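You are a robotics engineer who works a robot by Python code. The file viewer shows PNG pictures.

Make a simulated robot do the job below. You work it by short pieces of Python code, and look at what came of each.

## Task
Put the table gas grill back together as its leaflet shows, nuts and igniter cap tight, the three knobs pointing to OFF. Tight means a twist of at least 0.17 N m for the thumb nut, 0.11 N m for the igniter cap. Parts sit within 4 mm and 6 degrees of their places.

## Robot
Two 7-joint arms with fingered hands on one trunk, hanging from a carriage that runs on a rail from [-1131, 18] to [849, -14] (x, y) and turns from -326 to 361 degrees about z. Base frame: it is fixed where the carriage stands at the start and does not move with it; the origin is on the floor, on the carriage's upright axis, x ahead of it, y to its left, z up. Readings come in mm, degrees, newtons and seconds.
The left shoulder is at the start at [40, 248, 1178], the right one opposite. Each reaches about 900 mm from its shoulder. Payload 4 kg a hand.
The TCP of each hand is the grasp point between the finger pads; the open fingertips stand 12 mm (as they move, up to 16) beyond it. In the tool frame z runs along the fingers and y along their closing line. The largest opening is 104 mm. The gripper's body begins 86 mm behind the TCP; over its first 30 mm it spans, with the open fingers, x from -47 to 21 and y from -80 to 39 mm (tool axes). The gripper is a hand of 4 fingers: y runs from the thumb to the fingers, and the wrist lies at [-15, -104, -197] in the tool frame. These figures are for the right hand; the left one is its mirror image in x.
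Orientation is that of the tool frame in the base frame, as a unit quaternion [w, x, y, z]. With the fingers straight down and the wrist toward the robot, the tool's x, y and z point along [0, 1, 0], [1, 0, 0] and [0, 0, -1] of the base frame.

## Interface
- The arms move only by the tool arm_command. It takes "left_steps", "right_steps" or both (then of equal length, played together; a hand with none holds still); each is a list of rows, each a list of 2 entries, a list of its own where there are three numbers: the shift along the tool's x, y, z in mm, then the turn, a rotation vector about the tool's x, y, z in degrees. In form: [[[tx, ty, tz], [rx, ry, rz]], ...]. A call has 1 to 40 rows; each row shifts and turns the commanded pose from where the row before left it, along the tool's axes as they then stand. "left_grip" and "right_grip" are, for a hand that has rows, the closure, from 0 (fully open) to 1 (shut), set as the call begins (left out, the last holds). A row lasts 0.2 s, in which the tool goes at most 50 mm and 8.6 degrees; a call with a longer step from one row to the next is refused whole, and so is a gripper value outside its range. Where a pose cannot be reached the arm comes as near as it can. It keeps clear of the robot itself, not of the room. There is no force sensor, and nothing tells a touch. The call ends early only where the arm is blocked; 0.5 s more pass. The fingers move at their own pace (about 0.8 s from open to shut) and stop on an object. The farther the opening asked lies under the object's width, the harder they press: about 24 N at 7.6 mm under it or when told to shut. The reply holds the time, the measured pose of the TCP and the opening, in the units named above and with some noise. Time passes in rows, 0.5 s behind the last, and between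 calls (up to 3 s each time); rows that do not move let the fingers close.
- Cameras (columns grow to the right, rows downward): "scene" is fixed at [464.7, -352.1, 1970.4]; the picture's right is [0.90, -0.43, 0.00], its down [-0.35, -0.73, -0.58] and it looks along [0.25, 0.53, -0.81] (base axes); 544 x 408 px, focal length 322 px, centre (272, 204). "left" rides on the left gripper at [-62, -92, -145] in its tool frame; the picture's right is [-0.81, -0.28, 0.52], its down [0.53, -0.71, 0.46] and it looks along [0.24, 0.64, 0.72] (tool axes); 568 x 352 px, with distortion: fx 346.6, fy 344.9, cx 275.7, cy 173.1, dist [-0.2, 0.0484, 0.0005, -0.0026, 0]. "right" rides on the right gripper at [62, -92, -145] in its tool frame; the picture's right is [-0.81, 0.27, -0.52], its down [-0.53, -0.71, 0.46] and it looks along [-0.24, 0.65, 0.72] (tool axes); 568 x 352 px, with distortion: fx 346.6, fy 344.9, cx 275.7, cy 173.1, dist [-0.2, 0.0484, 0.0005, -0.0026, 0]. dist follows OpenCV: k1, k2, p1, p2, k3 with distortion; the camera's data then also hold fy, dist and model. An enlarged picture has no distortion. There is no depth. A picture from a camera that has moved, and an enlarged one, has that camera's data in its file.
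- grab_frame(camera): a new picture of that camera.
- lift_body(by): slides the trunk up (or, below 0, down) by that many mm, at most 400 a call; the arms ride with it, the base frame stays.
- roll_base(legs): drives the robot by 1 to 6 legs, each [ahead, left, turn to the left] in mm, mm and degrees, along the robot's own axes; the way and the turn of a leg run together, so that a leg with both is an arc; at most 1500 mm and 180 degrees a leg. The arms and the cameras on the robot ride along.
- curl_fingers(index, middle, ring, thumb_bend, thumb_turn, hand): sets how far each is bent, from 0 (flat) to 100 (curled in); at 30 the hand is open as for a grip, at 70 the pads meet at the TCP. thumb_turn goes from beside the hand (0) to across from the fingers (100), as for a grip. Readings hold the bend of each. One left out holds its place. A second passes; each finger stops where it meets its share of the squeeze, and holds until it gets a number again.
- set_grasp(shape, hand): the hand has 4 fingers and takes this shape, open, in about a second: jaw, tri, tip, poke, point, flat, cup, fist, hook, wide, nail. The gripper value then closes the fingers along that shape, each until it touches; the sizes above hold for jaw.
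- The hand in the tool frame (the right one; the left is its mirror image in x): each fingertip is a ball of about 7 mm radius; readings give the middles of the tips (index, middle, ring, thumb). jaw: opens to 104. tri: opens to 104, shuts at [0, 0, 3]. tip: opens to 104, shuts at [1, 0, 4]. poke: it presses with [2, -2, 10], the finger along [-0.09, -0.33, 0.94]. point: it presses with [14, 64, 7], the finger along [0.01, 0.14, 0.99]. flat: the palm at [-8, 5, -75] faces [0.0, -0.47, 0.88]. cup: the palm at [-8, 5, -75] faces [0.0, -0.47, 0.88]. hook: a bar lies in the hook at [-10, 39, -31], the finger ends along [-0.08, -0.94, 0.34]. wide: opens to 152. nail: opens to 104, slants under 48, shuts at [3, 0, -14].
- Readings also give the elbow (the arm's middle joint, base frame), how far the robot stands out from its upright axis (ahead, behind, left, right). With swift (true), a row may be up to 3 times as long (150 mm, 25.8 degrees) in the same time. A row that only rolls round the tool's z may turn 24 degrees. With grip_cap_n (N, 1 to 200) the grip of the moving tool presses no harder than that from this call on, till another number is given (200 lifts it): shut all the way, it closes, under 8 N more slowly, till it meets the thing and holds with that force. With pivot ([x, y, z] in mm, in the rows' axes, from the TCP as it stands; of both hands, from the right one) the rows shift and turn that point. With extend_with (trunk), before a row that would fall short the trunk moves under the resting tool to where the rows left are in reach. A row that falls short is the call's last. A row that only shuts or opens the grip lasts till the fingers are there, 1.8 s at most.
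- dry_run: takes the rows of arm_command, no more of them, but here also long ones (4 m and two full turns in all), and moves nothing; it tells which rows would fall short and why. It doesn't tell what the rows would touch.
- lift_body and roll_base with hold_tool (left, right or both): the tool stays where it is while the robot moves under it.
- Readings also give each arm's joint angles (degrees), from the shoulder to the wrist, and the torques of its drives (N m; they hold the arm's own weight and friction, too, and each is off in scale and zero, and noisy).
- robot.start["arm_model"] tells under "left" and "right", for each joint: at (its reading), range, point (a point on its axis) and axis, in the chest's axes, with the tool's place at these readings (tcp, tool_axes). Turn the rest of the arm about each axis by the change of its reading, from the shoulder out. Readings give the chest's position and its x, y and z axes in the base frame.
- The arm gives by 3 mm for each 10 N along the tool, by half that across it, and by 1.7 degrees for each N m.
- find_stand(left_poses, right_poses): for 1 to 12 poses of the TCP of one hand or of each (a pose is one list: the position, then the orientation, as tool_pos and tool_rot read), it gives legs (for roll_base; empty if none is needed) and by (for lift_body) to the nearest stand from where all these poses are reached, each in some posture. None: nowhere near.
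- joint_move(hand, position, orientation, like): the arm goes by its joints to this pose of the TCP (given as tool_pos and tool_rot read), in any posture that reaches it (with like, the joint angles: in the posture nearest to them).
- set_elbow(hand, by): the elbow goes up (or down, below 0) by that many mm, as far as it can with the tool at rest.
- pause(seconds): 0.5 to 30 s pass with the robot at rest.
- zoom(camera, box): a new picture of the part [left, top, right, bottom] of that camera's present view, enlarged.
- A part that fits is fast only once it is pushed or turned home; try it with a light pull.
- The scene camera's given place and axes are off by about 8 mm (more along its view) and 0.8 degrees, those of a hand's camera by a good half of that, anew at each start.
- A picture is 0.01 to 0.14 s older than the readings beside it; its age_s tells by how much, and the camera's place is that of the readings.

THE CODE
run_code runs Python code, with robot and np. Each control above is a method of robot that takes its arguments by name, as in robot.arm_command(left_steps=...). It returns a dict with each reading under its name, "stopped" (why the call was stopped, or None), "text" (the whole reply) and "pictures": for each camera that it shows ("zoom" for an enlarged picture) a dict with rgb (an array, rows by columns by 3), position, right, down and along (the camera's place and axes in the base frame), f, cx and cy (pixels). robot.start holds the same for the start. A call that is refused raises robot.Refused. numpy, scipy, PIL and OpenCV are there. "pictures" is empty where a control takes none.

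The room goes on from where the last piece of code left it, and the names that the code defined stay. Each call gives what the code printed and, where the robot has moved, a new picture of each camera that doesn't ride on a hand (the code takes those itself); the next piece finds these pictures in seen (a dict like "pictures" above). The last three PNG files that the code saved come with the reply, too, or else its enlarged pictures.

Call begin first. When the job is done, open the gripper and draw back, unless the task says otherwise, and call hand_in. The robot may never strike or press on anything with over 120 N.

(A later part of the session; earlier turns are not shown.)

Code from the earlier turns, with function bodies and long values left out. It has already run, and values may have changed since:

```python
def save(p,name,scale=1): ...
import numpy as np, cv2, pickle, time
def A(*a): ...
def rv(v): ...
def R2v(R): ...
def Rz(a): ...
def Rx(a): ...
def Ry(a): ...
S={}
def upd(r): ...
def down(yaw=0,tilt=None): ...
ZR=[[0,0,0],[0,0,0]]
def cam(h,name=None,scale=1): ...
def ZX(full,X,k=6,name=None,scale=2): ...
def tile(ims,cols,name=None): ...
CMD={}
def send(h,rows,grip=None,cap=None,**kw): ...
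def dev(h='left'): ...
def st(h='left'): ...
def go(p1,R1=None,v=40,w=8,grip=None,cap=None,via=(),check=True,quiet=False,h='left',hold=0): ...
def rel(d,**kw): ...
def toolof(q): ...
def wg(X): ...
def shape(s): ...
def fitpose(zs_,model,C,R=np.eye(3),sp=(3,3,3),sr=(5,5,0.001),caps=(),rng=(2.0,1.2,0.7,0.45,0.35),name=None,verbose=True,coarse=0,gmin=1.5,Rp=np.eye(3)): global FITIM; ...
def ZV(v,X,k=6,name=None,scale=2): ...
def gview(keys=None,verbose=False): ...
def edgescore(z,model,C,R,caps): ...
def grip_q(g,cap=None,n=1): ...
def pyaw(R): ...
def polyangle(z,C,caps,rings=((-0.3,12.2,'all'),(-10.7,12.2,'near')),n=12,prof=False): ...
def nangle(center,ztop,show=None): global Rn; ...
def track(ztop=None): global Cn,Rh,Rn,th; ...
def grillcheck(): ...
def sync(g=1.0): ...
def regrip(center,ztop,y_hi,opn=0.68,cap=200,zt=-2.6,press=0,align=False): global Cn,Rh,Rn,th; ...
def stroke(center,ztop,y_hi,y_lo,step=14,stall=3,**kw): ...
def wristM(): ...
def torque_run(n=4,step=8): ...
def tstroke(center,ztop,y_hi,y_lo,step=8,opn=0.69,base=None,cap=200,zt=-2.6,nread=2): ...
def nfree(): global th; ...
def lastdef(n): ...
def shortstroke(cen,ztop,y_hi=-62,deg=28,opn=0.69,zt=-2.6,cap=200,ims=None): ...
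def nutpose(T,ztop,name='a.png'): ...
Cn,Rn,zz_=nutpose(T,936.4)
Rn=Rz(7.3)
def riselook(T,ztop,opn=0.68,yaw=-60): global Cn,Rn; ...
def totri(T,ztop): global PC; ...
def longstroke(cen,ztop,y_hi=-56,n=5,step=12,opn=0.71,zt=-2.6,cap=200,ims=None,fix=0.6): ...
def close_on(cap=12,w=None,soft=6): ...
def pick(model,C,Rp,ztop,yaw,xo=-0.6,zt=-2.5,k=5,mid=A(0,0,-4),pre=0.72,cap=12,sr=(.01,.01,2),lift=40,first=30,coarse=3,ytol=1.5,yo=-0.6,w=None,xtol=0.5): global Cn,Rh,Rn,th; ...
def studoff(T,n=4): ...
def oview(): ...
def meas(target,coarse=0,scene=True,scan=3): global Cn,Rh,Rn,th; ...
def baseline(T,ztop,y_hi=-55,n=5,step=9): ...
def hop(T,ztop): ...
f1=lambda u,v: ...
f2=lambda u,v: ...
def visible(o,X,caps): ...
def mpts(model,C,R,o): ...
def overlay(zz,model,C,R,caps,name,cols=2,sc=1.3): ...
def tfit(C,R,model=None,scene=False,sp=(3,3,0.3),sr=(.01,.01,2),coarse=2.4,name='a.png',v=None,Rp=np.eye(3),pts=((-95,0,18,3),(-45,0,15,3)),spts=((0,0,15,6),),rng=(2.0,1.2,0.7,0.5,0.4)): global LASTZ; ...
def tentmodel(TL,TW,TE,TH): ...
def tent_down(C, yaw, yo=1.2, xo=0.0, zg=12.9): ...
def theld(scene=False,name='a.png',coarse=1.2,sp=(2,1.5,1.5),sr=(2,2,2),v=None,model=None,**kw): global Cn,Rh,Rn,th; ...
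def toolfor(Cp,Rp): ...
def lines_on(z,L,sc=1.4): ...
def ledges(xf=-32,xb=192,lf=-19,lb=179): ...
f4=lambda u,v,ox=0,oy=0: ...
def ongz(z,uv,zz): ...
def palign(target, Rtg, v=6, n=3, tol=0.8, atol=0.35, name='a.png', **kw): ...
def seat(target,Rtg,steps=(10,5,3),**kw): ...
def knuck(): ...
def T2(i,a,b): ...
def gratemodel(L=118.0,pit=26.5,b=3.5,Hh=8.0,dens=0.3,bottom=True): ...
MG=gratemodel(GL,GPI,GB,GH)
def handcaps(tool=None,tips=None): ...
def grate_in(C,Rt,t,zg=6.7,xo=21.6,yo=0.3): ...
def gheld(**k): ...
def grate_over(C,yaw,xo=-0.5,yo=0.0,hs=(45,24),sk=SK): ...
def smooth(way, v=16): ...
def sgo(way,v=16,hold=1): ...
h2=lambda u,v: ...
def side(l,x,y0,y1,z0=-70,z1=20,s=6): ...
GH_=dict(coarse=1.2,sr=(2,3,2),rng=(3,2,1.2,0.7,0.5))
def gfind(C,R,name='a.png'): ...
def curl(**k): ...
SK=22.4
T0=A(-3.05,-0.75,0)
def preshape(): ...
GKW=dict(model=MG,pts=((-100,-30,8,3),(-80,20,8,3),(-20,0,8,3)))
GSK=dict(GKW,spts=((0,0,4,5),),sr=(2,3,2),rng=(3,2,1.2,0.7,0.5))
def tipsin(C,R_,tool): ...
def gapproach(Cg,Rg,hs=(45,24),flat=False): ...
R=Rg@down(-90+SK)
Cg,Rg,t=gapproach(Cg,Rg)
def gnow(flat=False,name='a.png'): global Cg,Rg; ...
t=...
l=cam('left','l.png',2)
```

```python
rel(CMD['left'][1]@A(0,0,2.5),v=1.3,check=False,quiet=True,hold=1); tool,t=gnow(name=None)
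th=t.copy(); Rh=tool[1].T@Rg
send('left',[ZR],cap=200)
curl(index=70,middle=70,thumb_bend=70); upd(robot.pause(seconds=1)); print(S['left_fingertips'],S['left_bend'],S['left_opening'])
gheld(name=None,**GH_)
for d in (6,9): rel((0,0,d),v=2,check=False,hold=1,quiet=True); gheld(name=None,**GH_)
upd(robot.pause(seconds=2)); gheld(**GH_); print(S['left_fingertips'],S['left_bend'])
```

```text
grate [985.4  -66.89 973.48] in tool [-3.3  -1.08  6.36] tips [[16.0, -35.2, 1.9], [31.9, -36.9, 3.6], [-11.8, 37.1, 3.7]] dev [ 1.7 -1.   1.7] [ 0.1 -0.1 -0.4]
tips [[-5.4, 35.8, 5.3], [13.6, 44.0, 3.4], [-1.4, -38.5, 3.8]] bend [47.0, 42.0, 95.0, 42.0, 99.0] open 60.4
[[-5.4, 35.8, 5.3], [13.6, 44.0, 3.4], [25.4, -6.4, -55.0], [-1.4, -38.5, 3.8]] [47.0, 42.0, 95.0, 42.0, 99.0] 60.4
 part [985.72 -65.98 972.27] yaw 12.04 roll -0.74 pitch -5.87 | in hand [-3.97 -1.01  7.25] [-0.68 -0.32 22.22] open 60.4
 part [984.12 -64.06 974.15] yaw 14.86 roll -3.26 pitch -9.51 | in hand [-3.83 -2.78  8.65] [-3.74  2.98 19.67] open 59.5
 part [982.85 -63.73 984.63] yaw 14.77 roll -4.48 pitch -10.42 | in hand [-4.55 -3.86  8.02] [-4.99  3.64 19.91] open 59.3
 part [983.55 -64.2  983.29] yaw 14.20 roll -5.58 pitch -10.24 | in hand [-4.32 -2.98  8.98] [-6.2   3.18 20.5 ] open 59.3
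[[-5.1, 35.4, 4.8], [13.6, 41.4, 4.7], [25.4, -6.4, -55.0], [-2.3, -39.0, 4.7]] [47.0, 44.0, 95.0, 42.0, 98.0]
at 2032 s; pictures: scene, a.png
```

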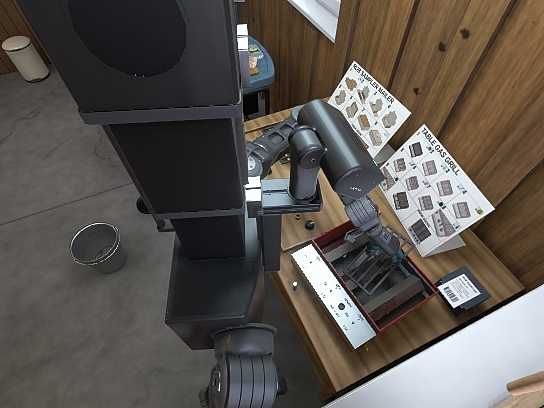

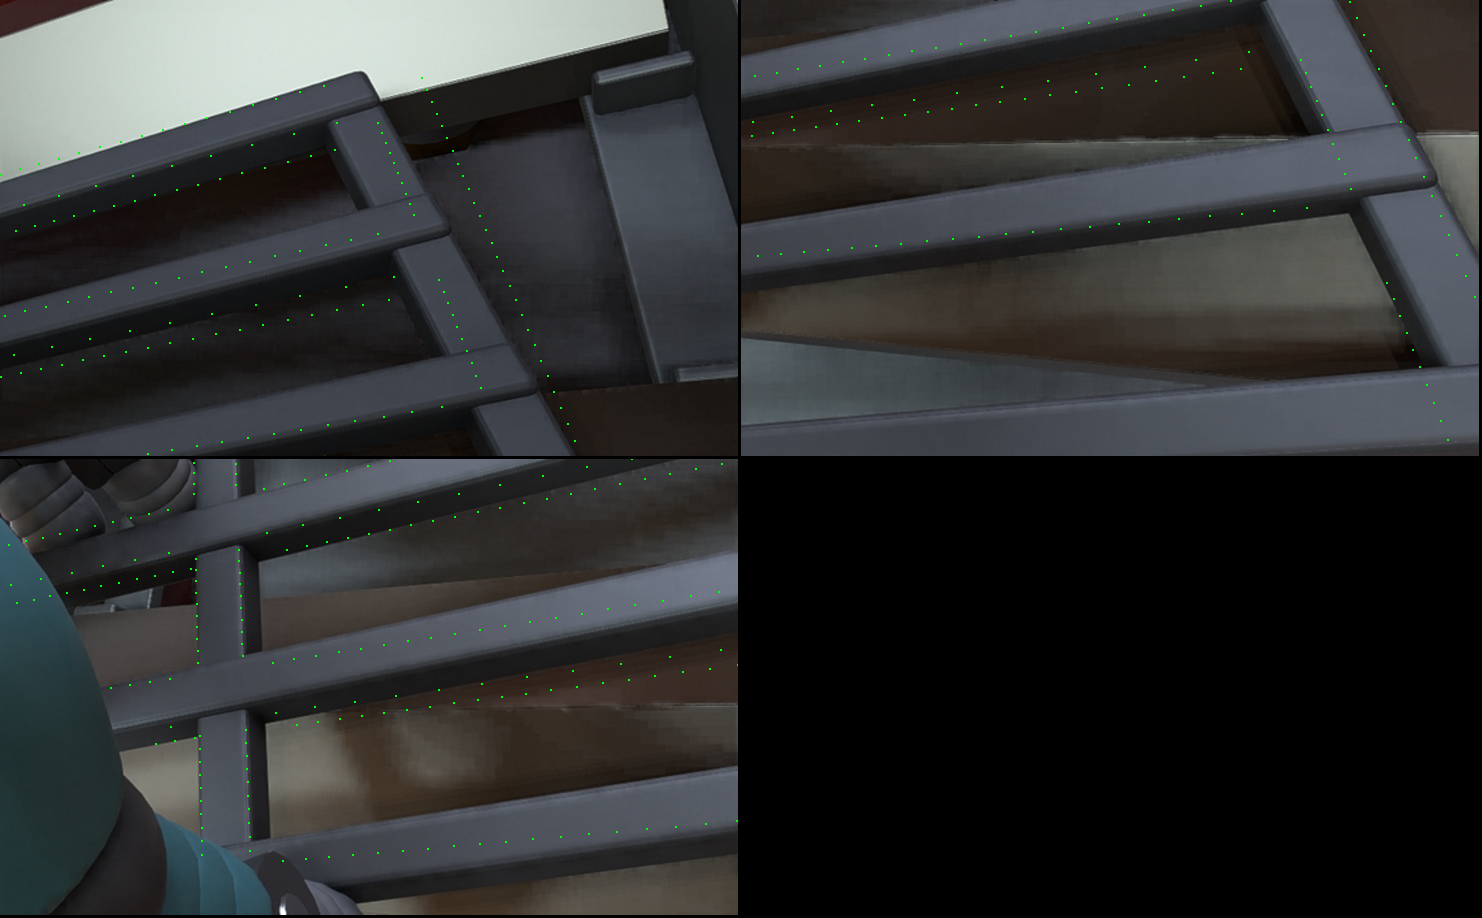

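```python
def gmulti(C,R,name='a.png',rolls=(-6,-3,0,3),pitches=(-8,-4,0,4),yaws=(-3,0,3),scene=True,dzs=(0,)):
    v=gview(); tool=toolof(v['full']); caps=handcaps(tool)
    zz=[ZV(v,C+R@A(-95,-10,4),2.2),ZV(v,C+R@A(-25,0,4),2.5)]+([ZX(cam('scene'),C,5)] if scene else [])
    cand=[]
    for a in np.arange(min(rolls),max(rolls)+.1,1.5):
        for b in np.arange(min(pitches),max(pitches)+.1,1.0):
            for c in np.arange(min(yaws),max(yaws)+.1,1.0):
              for dz in dzs:
                R1=R@rv([a,b,c]); C1=C+A(0,0,dz); cand.append((sum(edgescore(z,MG,C1,R1,[]) for z in zz[:1]+zz[2:]),a,b,c,dz))
    cand.sort(reverse=True); res=[]
    for _,a,b,c,dz in cand[:6]:
        C1,R1=fitpose(zz,MG,C+A(0,0,dz),R@rv([a,b,c]),sp=(3,3,3),sr=(3,3,3),caps=caps,verbose=False,rng=(3,2,1.2,0.7,0.5)); res.append((sum(edgescore(z,MG,C1,R1,caps) for z in zz),C1,R1))
    sc_,C1,R1=max(res,key=lambda r:r[0]); overlay(zz,MG,C1,R1,caps,name)
    print('score',[round(r[0],2) for r in res],wg(C1),'yaw',round(pyaw(R1),2),R2v(Rz(-pyaw(R1))@R1),'in tool',tool[1].T@(C1-tool[0]),'tips',tipsin(C1,R1,tool))
    return C1,R1,tool
C1,R1,tool=gmulti(Cg+A(0,0,8),Rg,rolls=(-9,0),pitches=(-8,0),yaws=(-1,4),dzs=(-2,2)); l=cam('left','l.png',2)
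```

```text
score [np.float64(7.56), np.float64(7.56), np.float64(7.56), np.float64(7.55), np.float64(7.56), np.float64(7.56)] [107.21   4.28 982.56] yaw 17.5 [  1.36 -11.01   0.13] in tool [-3.58 -1.47  9.84] tips [[9.8, -35.5, 5.3], [29.4, -35.8, 3.7], [-9.3, 36.4, 4.8]]
at 2032 s; pictures: a.png, l.png
```

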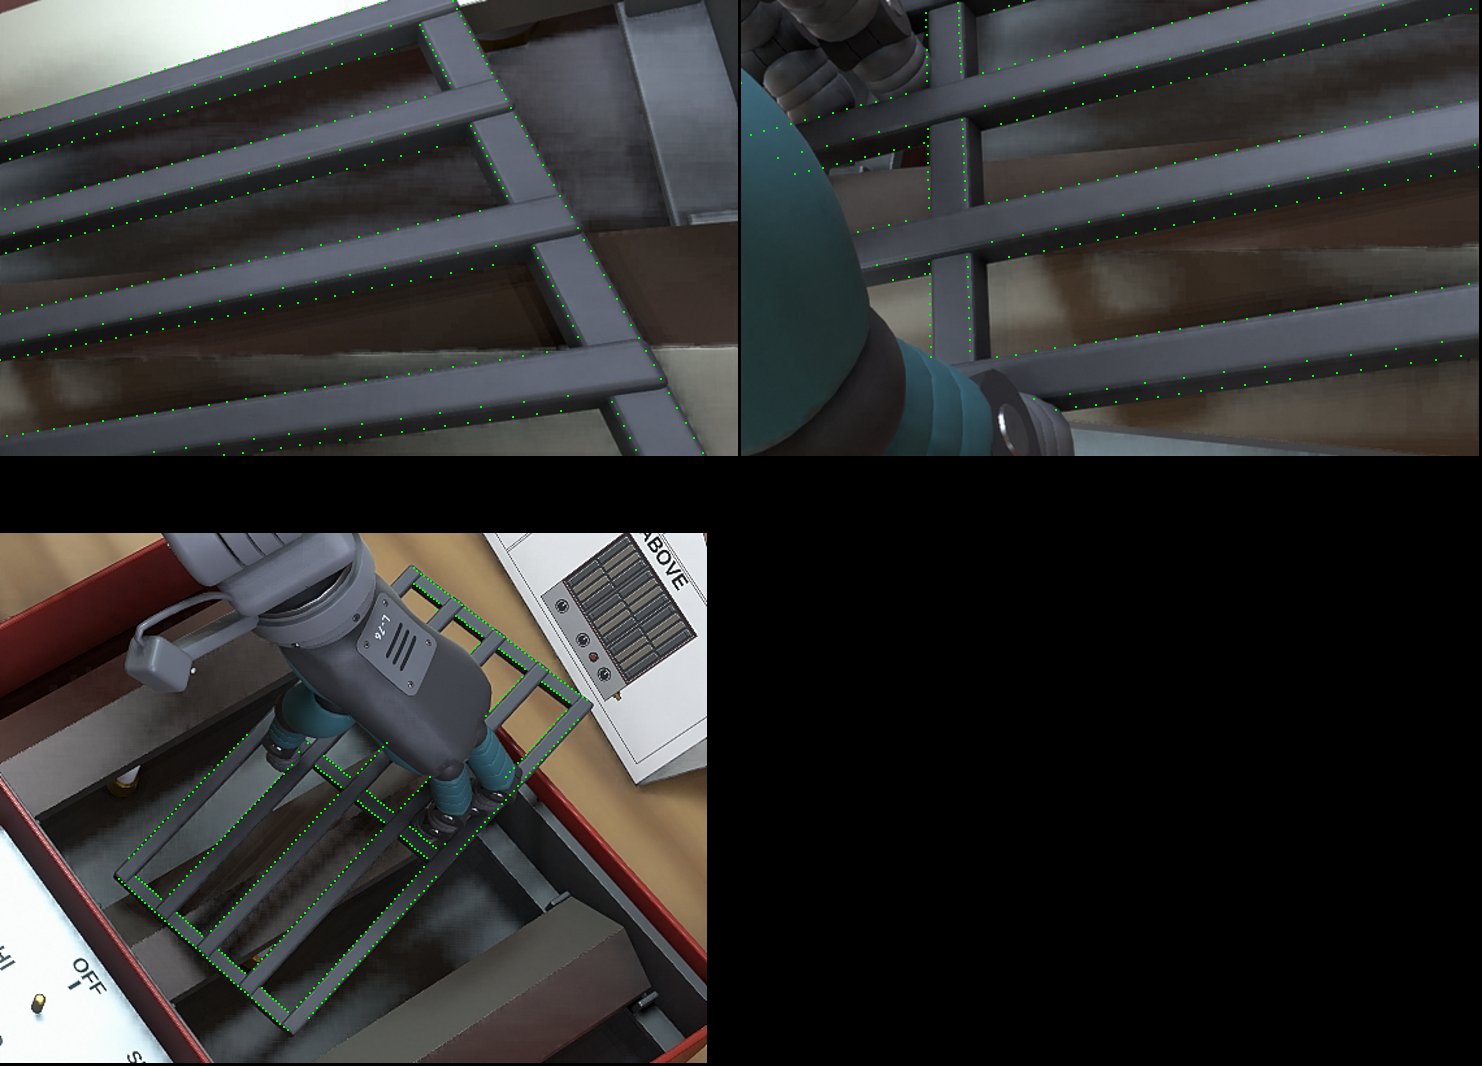

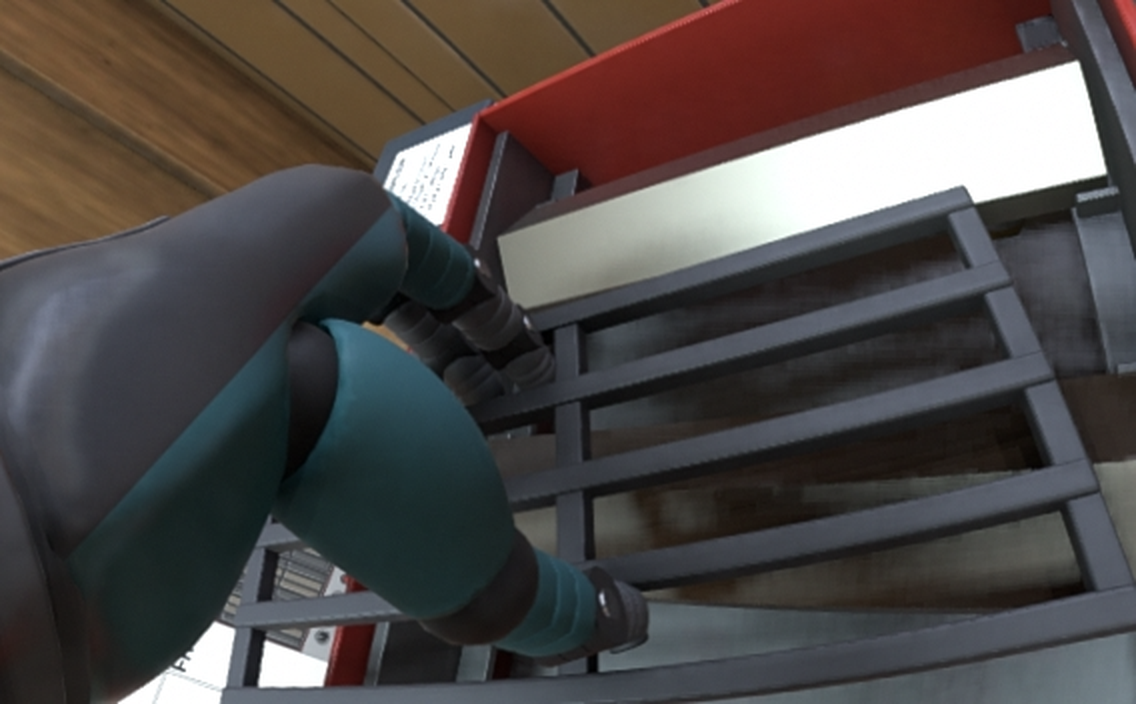

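```python
rel((0,0,-15),v=2,check=False,quiet=True,hold=1)
Cg,Rg,tool=gmulti(C1+A(0,0,-9.5),Rz(pyaw(R1))@Ry(-6)@Rx(-1),rolls=(-1.5,1.5),pitches=(-2,1),yaws=(-2,2),name=None); print(dev(),S['left_opening'])
grip_q(1.0,cap=200,n=4); print(S['left_opening'],S['left_fingertips'],S['left_bend']); upd(robot.pause(seconds=1.5)); print(S['left_opening'],S['left_fingertips'],S['left_bend'])
Cg,Rg,tool=gmulti(Cg,Rg,rolls=(-1.5,1.5),pitches=(-2,2),yaws=(-4,4)); print(dev())
```

```text
score [np.float64(7.37), np.float64(7.36), np.float64(7.37), np.float64(7.37), np.float64(7.36), np.float64(7.37)] [107.73   4.18 973.37] yaw 17.7 [-1.65 -5.86 -0.08] in tool [-3.87 -1.43  8.94] tips [[9.4, -35.7, 3.7], [29.1, -36.0, 3.9], [-9.4, 36.4, 4.7]]
(array([1.67, 0.23, 4.69]), array([-0.02, -0.2 , -0.29])) 59.3
57.5 [[-6.9, 34.6, 4.0], [9.6, 38.7, 3.1], [25.4, -5.8, -64.1], [-4.3, -37.8, 3.3]] [49.0, 45.0, 100.0, 48.0, 98.0]
57.2 [[-6.9, 34.6, 4.0], [9.6, 38.7, 3.1], [25.9, -4.3, -66.3], [-4.3, -37.8, 3.3]] [49.0, 46.0, 100.0, 49.0, 97.0]
score [np.float64(7.28), np.float64(7.29), np.float64(7.29), np.float64(7.28), np.float64(7.28), np.float64(7.29)] [107.25   3.78 973.66] yaw 17.75 [-1.3  -5.94 -0.07] in tool [-5.74 -1.93  7.29] tips [[9.3, -35.4, 3.0], [26.3, -34.6, 4.1], [-8.9, 34.7, 4.2]]
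(array([3.47, 0.73, 2.99]), array([ 0.17, -0.38, -0.5 ]))
at 2037 s; pictures: scene, a.png
```

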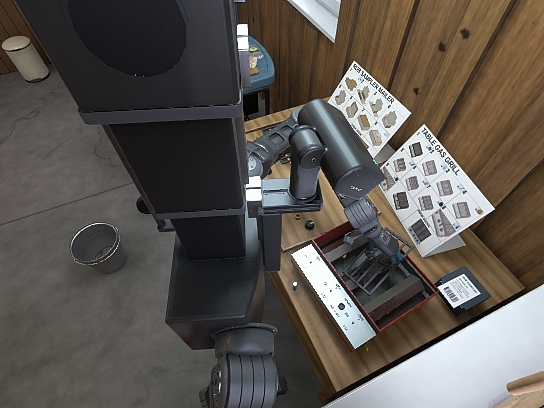

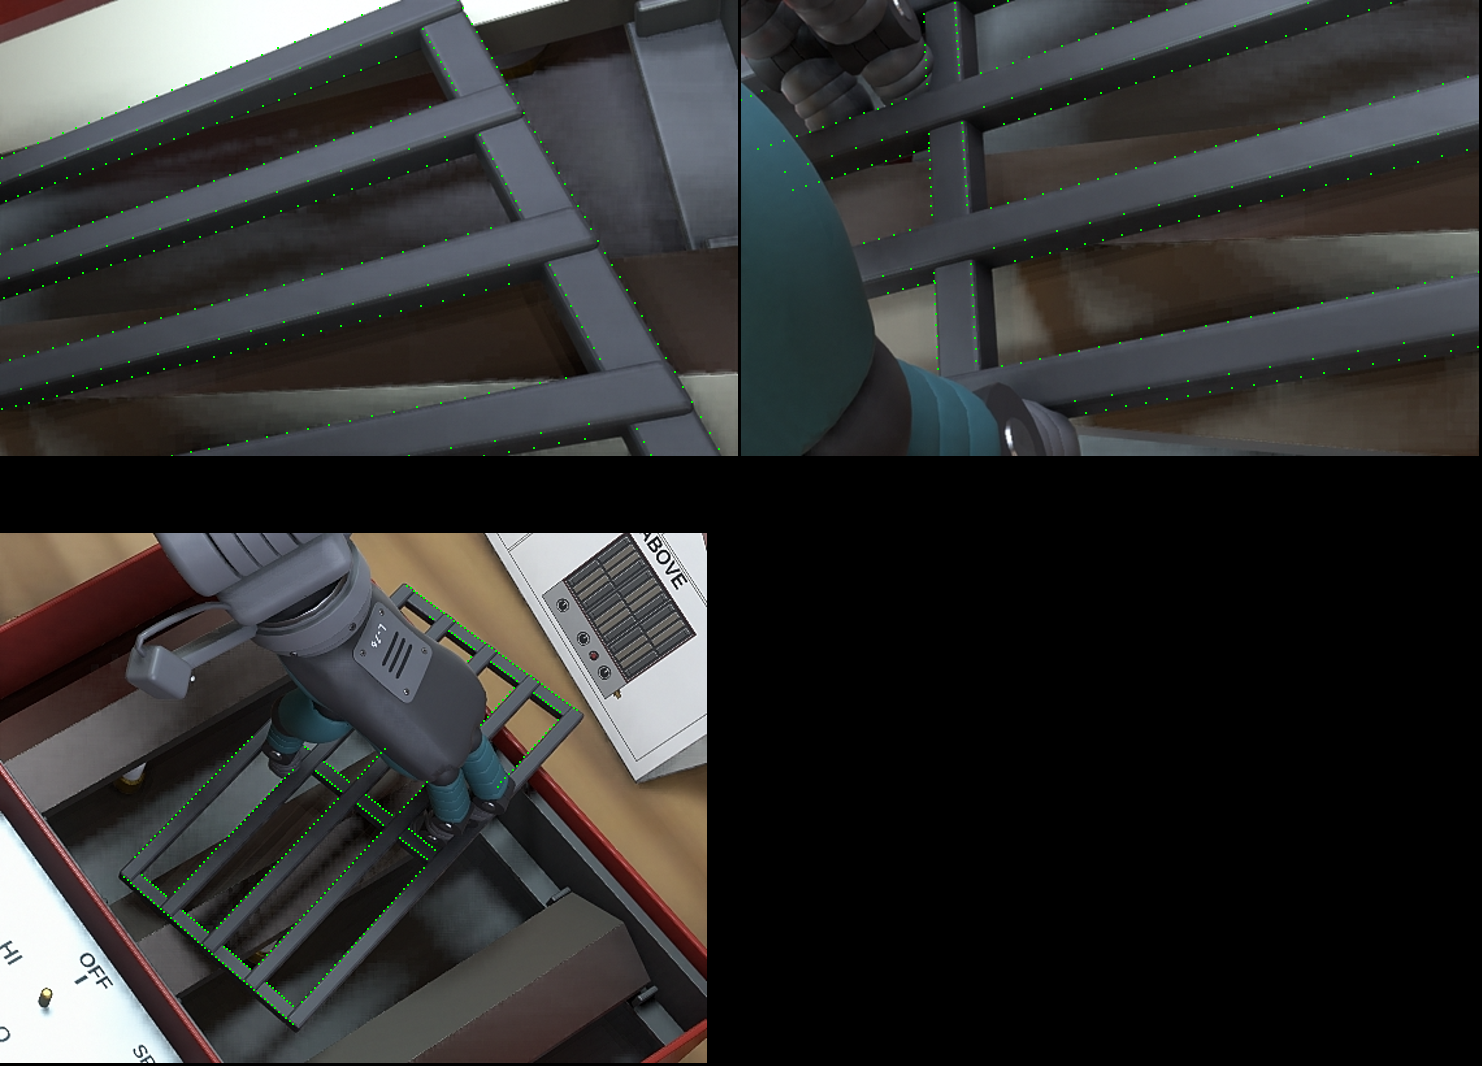

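```python
def gtrack(name=None,wide=False,scene=True):
    global th,Rh,Cn,Rn
    p,R=toolof(cam('left'))
    k=dict(rolls=(-1.5,1.5),pitches=(-4,4),yaws=(-5,5)) if wide else dict(rolls=(0,0),pitches=(-2,2),yaws=(-2,2))
    Cn,Rn,tool=gmulti(p+R@th,R@Rh,name=name,scene=scene,**k); th,Rh=tool[1].T@(Cn-tool[0]),tool[1].T@Rn
    print('     rel',R2v(Rh@Rx(180)),'open',S['left_opening'],'thumb x',S['left_fingertips'][3][0],'t',S['time'])
th,Rh=tool[1].T@(Cg-tool[0]),tool[1].T@Rg
rel((0,0,10),v=2,check=False,quiet=True,hold=1); gtrack(wide=True)
rel((0,0,8),v=2,check=False,quiet=True,hold=1); gtrack(wide=True)
upd(robot.pause(seconds=3)); gtrack(name='a.png')
```

```text
score [np.float64(7.24), np.float64(7.24), np.float64(7.24), np.float64(7.24), np.float64(7.24), np.float64(7.24)] [103.91   3.14 978.29] yaw 21.82 [-1.36 -5.84 -0.07] in tool [-7.74 -1.71  8.41] tips [[8.2, -34.4, 4.4], [26.5, -34.6, 4.3], [-8.6, 35.2, 5.7]]
     rel [-0.42 -0.22 12.7 ] open 56.2 thumb x -8.4 t 2038.2
score [np.float64(7.27), np.float64(7.27), np.float64(7.27), np.float64(7.27), np.float64(7.27), np.float64(7.27)] [105.03   3.12 987.37] yaw 19.25 [-0.48 -6.3  -0.03] in tool [-6.28 -2.55  7.5 ] tips [[8.5, -35.1, 3.7], [26.8, -34.5, 3.5], [-10.1, 34.9, 4.2]]
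     rel [ 0.07  0.26 15.26] open 55.7 thumb x -6.9 t 2039.3
score [np.float64(7.32), np.float64(7.32), np.float64(7.32), np.float64(7.32), np.float64(7.32), np.float64(7.32)] [105.22   3.17 987.26] yaw 19.23 [-0.42 -6.3  -0.02] in tool [-6.2  -2.57  7.41] tips [[8.5, -35.2, 3.7], [26.8, -34.5, 3.5], [-10.2, 34.9, 4.1]]
     rel [ 0.13  0.28 15.29] open 55.7 thumb x -6.9 t 2042.3
at 2042 s; pictures: scene, a.png
```

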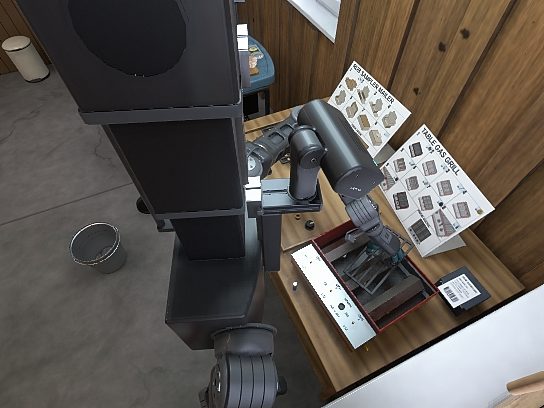

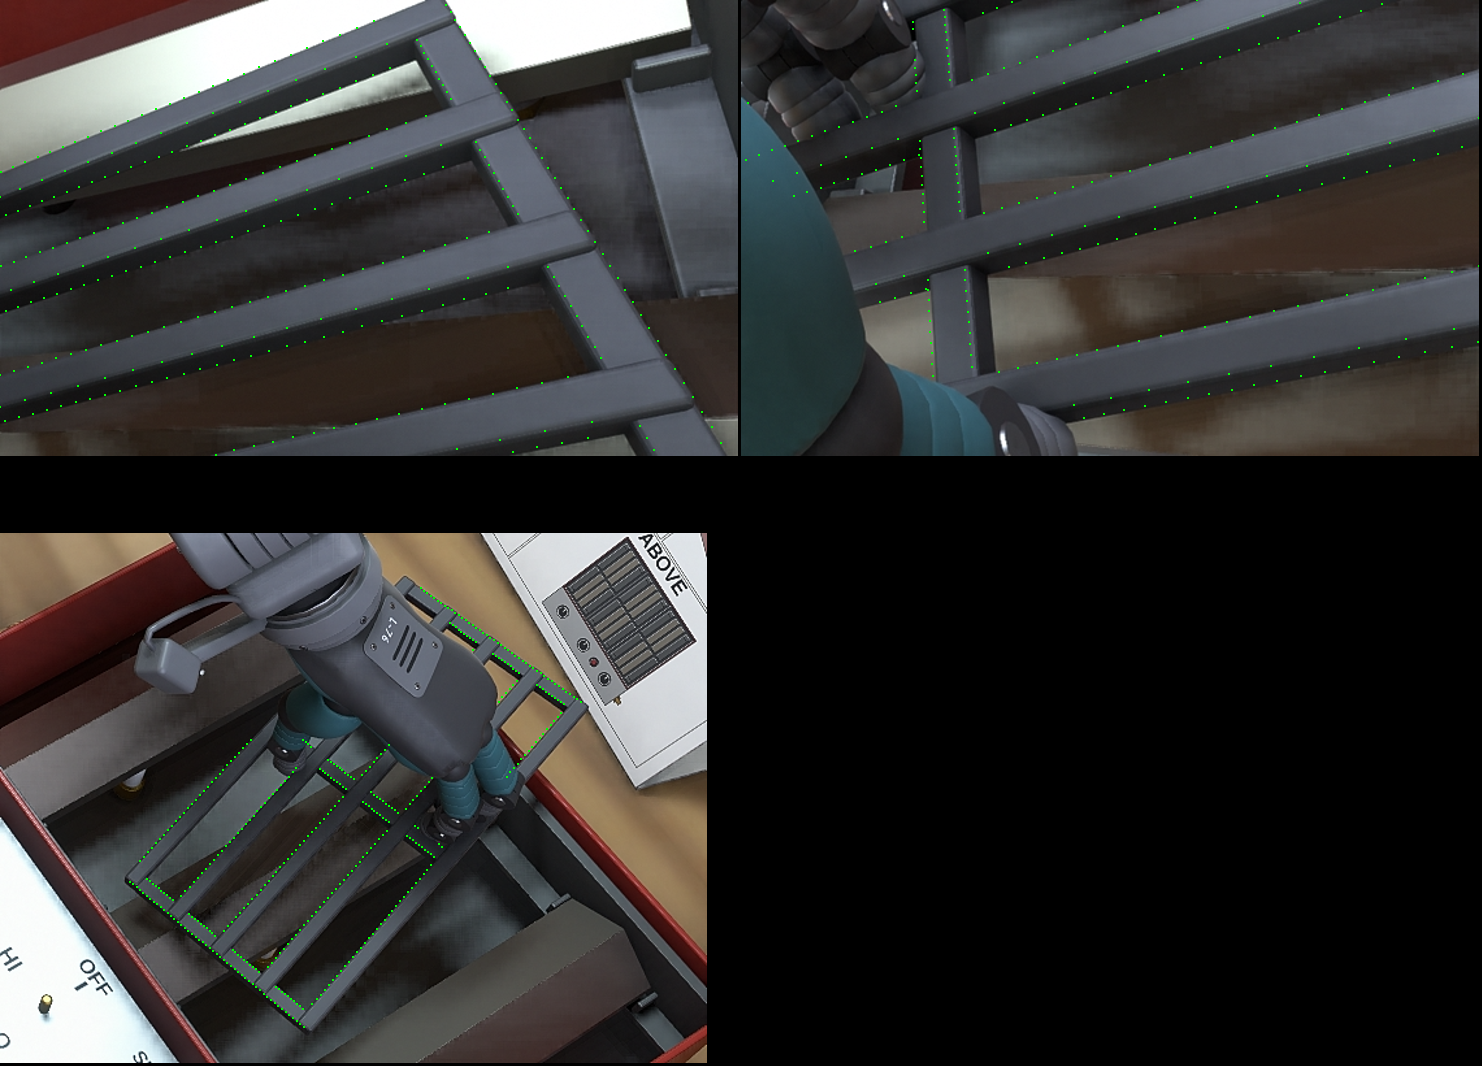

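```python
import inspect
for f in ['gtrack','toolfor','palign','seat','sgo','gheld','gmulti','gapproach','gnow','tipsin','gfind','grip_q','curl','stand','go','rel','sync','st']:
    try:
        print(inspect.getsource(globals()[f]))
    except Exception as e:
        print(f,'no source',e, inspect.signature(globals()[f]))
st()
```

```text
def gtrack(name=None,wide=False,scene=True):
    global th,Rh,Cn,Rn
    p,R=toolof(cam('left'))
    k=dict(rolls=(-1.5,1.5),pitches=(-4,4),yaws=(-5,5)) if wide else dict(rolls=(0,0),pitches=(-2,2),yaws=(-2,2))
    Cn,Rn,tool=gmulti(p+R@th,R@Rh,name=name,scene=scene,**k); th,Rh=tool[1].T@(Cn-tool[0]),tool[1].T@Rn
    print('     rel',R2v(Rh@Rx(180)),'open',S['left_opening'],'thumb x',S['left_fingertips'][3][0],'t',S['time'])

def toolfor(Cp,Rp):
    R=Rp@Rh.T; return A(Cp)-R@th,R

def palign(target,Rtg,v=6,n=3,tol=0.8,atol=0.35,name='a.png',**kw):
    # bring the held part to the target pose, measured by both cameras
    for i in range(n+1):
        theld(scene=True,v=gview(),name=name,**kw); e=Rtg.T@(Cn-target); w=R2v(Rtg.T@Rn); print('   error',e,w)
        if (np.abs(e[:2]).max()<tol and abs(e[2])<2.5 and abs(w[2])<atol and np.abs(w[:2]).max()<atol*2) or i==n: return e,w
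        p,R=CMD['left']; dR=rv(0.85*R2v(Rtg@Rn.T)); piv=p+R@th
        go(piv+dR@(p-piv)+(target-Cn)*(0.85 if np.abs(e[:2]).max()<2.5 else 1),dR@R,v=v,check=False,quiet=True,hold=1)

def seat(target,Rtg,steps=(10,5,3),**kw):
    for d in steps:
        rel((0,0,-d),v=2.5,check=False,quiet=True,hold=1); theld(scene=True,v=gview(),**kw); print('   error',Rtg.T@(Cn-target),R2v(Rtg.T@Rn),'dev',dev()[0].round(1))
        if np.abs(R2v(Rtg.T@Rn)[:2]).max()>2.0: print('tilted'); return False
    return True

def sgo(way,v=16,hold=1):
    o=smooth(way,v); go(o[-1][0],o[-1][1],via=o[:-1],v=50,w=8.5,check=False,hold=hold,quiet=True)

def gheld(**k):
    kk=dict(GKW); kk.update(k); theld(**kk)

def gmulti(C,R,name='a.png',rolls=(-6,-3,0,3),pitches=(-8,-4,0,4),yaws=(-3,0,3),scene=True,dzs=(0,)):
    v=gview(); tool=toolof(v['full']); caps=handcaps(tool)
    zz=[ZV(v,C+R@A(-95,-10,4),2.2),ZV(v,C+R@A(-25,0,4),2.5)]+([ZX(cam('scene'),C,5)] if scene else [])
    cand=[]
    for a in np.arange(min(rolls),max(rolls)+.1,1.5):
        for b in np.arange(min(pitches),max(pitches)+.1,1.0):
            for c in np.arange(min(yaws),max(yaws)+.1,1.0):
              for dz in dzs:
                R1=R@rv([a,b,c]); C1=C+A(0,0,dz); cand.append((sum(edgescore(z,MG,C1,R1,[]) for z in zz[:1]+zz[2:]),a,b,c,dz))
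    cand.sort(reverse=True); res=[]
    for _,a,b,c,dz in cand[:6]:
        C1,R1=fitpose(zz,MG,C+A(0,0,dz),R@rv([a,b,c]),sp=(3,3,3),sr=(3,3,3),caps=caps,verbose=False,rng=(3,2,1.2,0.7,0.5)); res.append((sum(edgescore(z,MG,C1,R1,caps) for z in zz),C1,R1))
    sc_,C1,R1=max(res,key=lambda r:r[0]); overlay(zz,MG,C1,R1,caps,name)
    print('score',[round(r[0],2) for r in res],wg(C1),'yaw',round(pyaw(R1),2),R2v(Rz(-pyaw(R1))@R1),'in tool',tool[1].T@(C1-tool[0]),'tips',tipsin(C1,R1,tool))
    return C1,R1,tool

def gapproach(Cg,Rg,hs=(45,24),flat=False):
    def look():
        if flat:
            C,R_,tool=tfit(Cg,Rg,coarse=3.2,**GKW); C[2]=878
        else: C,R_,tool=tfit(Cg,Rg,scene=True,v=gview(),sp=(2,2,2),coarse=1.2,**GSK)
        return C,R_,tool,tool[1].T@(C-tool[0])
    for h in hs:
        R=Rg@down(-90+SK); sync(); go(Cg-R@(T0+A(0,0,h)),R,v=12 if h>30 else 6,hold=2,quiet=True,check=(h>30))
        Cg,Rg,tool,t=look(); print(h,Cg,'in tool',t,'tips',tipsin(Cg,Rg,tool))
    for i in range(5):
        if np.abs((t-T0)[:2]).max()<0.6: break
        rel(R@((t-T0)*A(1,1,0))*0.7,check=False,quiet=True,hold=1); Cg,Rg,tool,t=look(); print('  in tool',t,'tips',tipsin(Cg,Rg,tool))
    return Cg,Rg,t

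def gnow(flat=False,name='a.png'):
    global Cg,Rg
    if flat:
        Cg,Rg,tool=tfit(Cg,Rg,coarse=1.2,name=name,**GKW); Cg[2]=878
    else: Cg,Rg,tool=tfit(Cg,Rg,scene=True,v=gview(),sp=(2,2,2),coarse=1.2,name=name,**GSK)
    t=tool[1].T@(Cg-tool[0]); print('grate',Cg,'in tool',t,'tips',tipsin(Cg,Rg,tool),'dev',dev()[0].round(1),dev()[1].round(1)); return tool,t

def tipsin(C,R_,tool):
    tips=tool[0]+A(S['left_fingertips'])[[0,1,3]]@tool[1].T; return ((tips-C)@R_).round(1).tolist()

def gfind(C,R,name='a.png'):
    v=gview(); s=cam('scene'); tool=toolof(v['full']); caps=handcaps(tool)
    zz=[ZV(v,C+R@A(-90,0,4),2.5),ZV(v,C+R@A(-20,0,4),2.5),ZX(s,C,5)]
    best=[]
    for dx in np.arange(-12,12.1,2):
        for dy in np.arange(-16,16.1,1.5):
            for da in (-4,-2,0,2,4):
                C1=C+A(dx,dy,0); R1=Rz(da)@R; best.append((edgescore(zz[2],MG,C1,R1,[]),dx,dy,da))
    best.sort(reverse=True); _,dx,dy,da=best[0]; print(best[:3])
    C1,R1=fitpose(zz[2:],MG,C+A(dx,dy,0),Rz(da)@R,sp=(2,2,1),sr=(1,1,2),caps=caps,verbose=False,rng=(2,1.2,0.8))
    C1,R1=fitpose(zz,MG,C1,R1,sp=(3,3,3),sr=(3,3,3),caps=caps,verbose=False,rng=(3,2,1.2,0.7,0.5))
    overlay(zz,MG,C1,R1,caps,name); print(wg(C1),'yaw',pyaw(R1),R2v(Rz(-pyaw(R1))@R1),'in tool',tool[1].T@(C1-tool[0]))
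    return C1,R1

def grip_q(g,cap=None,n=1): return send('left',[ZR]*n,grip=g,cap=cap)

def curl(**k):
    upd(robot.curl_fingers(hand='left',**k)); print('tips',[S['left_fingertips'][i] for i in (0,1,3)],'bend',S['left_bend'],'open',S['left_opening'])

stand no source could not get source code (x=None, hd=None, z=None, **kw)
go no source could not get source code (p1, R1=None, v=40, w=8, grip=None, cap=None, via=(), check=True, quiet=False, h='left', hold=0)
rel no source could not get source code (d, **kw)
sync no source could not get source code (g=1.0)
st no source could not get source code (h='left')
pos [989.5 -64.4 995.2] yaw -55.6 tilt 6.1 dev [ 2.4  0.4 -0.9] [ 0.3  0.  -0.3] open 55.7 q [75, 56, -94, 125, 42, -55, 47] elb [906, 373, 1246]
at 2042 s; pictures: none, as the robot has not moved
```

```python
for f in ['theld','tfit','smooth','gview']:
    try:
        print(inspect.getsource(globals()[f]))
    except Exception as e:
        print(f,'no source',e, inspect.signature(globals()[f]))
print(GKW,GSK, T0, SK)
gtrack('a.png')
save(cam('left'),'b.png') if True else None
```

```text
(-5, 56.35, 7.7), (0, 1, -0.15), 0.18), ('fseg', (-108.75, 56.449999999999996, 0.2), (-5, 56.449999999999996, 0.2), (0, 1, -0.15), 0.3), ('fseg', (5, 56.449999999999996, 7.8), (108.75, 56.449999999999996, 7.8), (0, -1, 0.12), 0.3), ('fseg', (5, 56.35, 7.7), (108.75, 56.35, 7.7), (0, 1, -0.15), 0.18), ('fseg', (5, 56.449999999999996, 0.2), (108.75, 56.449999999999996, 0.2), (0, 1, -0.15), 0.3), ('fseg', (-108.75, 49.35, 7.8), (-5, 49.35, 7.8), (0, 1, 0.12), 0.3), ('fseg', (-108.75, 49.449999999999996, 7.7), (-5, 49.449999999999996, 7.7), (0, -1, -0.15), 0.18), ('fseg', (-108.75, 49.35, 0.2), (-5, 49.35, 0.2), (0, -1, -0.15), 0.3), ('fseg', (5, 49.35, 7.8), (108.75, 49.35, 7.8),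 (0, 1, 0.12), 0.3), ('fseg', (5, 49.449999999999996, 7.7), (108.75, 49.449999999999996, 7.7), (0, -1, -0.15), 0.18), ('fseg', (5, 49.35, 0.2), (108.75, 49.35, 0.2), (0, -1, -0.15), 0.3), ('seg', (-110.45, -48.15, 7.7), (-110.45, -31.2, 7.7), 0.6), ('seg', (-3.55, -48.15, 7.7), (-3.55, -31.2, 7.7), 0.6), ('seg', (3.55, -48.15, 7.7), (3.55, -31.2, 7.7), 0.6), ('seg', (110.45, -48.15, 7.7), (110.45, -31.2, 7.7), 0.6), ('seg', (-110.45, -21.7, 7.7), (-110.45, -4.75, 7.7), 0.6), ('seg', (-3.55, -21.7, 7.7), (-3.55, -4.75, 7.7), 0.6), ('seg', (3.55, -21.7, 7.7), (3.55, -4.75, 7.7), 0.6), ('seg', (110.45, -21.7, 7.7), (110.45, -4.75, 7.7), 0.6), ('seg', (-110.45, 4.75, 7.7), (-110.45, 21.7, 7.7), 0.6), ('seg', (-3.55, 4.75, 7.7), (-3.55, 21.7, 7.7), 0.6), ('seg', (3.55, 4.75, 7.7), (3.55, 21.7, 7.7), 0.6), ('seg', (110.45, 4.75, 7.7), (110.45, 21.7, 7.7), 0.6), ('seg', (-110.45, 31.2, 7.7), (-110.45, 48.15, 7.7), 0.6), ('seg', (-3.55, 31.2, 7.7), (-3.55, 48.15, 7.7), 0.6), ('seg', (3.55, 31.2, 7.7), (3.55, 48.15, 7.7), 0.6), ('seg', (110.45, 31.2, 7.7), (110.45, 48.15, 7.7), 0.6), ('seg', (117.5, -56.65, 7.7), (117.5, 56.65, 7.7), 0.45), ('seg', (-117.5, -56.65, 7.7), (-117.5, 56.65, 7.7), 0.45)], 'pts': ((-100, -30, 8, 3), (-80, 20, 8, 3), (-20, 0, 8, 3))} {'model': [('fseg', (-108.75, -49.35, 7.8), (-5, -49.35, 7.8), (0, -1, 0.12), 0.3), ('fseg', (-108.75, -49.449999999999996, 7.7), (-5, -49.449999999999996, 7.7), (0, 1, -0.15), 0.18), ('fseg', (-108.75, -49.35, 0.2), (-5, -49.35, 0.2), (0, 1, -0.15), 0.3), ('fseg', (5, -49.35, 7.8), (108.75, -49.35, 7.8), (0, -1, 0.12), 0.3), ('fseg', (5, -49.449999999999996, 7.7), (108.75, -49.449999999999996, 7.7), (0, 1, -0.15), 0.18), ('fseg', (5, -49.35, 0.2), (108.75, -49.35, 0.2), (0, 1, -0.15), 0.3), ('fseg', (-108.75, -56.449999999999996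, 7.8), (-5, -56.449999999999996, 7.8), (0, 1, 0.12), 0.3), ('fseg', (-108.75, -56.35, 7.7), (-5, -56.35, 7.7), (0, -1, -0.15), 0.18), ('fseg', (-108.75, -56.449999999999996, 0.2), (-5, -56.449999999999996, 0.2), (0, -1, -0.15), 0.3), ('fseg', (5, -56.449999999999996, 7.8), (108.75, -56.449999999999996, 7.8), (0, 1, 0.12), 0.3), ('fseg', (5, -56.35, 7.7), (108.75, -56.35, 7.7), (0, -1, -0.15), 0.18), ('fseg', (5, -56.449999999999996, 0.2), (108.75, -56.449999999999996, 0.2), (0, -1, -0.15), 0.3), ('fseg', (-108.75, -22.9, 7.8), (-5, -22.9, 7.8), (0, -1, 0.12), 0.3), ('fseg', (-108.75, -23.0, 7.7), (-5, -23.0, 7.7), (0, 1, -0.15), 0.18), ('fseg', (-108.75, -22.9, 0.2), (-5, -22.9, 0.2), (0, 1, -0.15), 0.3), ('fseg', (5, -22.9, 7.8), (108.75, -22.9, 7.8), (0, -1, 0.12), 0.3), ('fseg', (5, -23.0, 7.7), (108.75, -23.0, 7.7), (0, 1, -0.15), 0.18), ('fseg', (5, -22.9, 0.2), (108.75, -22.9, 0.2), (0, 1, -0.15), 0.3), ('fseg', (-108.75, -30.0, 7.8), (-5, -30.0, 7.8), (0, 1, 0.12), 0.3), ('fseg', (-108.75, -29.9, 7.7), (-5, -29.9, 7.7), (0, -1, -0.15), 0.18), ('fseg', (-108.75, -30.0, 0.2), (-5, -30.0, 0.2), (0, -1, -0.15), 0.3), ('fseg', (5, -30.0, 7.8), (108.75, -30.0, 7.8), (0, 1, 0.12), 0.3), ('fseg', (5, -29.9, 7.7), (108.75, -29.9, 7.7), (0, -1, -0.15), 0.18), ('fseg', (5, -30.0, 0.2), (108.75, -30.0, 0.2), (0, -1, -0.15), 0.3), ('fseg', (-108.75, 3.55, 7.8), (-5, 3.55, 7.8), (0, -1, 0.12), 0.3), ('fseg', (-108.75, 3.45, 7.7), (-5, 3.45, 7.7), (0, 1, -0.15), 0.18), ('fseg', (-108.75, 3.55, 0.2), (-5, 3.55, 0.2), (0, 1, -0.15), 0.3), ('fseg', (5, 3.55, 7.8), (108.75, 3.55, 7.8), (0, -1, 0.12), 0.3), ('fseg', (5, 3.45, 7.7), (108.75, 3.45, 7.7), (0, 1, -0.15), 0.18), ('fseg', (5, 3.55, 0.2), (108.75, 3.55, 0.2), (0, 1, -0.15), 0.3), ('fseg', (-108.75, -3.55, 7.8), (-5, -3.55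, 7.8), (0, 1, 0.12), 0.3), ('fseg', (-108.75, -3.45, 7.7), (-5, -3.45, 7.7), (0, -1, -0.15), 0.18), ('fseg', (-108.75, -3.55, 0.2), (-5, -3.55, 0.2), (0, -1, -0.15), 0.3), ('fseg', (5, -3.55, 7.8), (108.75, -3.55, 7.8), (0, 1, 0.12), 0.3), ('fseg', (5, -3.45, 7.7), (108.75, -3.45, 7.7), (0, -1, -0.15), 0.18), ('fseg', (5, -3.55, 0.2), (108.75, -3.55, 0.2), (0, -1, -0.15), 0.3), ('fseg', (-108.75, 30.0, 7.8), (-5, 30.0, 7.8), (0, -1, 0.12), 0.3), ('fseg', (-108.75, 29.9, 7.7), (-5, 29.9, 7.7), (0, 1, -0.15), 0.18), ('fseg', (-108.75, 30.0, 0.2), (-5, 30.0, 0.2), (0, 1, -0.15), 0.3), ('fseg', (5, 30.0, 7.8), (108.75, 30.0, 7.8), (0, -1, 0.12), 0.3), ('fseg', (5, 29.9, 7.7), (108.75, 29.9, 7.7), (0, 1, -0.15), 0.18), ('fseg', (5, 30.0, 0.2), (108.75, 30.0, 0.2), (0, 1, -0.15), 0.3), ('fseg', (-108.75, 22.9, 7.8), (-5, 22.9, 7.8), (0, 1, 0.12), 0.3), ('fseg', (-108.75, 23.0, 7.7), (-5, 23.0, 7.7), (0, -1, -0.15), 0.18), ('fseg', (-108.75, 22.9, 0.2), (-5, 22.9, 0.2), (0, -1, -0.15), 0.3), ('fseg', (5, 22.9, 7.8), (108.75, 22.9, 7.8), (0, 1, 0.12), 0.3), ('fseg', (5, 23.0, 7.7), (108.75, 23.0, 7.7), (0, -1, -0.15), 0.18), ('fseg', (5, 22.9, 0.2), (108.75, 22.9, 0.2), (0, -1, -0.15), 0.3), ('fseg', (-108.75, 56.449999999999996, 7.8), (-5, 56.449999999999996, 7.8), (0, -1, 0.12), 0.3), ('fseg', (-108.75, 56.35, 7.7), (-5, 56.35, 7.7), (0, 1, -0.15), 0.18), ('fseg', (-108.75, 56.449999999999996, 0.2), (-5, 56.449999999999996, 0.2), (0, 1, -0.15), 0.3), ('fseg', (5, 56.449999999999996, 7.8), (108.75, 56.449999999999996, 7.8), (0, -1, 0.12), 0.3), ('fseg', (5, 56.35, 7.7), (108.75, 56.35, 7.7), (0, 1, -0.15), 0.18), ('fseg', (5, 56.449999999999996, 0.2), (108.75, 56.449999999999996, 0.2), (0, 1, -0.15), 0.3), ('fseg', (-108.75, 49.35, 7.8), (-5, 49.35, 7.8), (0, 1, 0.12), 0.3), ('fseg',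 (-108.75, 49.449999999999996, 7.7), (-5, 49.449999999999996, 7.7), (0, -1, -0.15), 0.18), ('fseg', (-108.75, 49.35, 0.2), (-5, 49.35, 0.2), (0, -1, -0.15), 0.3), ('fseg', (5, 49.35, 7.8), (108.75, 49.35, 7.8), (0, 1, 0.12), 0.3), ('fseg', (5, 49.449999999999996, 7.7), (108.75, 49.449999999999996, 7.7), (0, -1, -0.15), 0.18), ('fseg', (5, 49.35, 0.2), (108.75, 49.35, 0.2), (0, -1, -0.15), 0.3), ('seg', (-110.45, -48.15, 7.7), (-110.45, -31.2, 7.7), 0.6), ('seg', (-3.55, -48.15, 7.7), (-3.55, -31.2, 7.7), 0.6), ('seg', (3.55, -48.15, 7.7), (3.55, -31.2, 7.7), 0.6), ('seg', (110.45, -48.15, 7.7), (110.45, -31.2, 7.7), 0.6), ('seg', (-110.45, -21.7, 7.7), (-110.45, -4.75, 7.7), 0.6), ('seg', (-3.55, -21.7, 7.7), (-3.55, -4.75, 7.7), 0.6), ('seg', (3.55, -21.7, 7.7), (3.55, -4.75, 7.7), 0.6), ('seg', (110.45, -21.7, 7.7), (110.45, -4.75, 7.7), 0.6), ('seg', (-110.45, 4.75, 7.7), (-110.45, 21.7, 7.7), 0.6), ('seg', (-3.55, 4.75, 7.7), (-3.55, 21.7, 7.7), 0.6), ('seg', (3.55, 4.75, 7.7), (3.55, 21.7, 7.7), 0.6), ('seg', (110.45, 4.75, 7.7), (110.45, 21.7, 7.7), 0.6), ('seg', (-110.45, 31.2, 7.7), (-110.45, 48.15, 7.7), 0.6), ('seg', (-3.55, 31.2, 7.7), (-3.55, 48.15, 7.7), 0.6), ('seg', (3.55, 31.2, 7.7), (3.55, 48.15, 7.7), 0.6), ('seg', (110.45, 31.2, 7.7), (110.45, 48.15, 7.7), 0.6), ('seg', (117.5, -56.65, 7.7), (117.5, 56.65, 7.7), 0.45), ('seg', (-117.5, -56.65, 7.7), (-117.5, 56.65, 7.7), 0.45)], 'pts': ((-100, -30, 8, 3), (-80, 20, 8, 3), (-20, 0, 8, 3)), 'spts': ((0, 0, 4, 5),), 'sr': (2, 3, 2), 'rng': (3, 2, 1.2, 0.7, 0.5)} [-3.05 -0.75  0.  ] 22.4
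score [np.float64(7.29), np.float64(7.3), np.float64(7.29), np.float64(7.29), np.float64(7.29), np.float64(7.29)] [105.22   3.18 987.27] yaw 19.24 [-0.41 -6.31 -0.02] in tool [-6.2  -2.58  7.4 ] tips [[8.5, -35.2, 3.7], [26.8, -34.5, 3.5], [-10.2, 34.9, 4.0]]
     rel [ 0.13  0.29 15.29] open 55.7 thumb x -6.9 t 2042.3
at 2042 s; pictures: a.png, b.png
```

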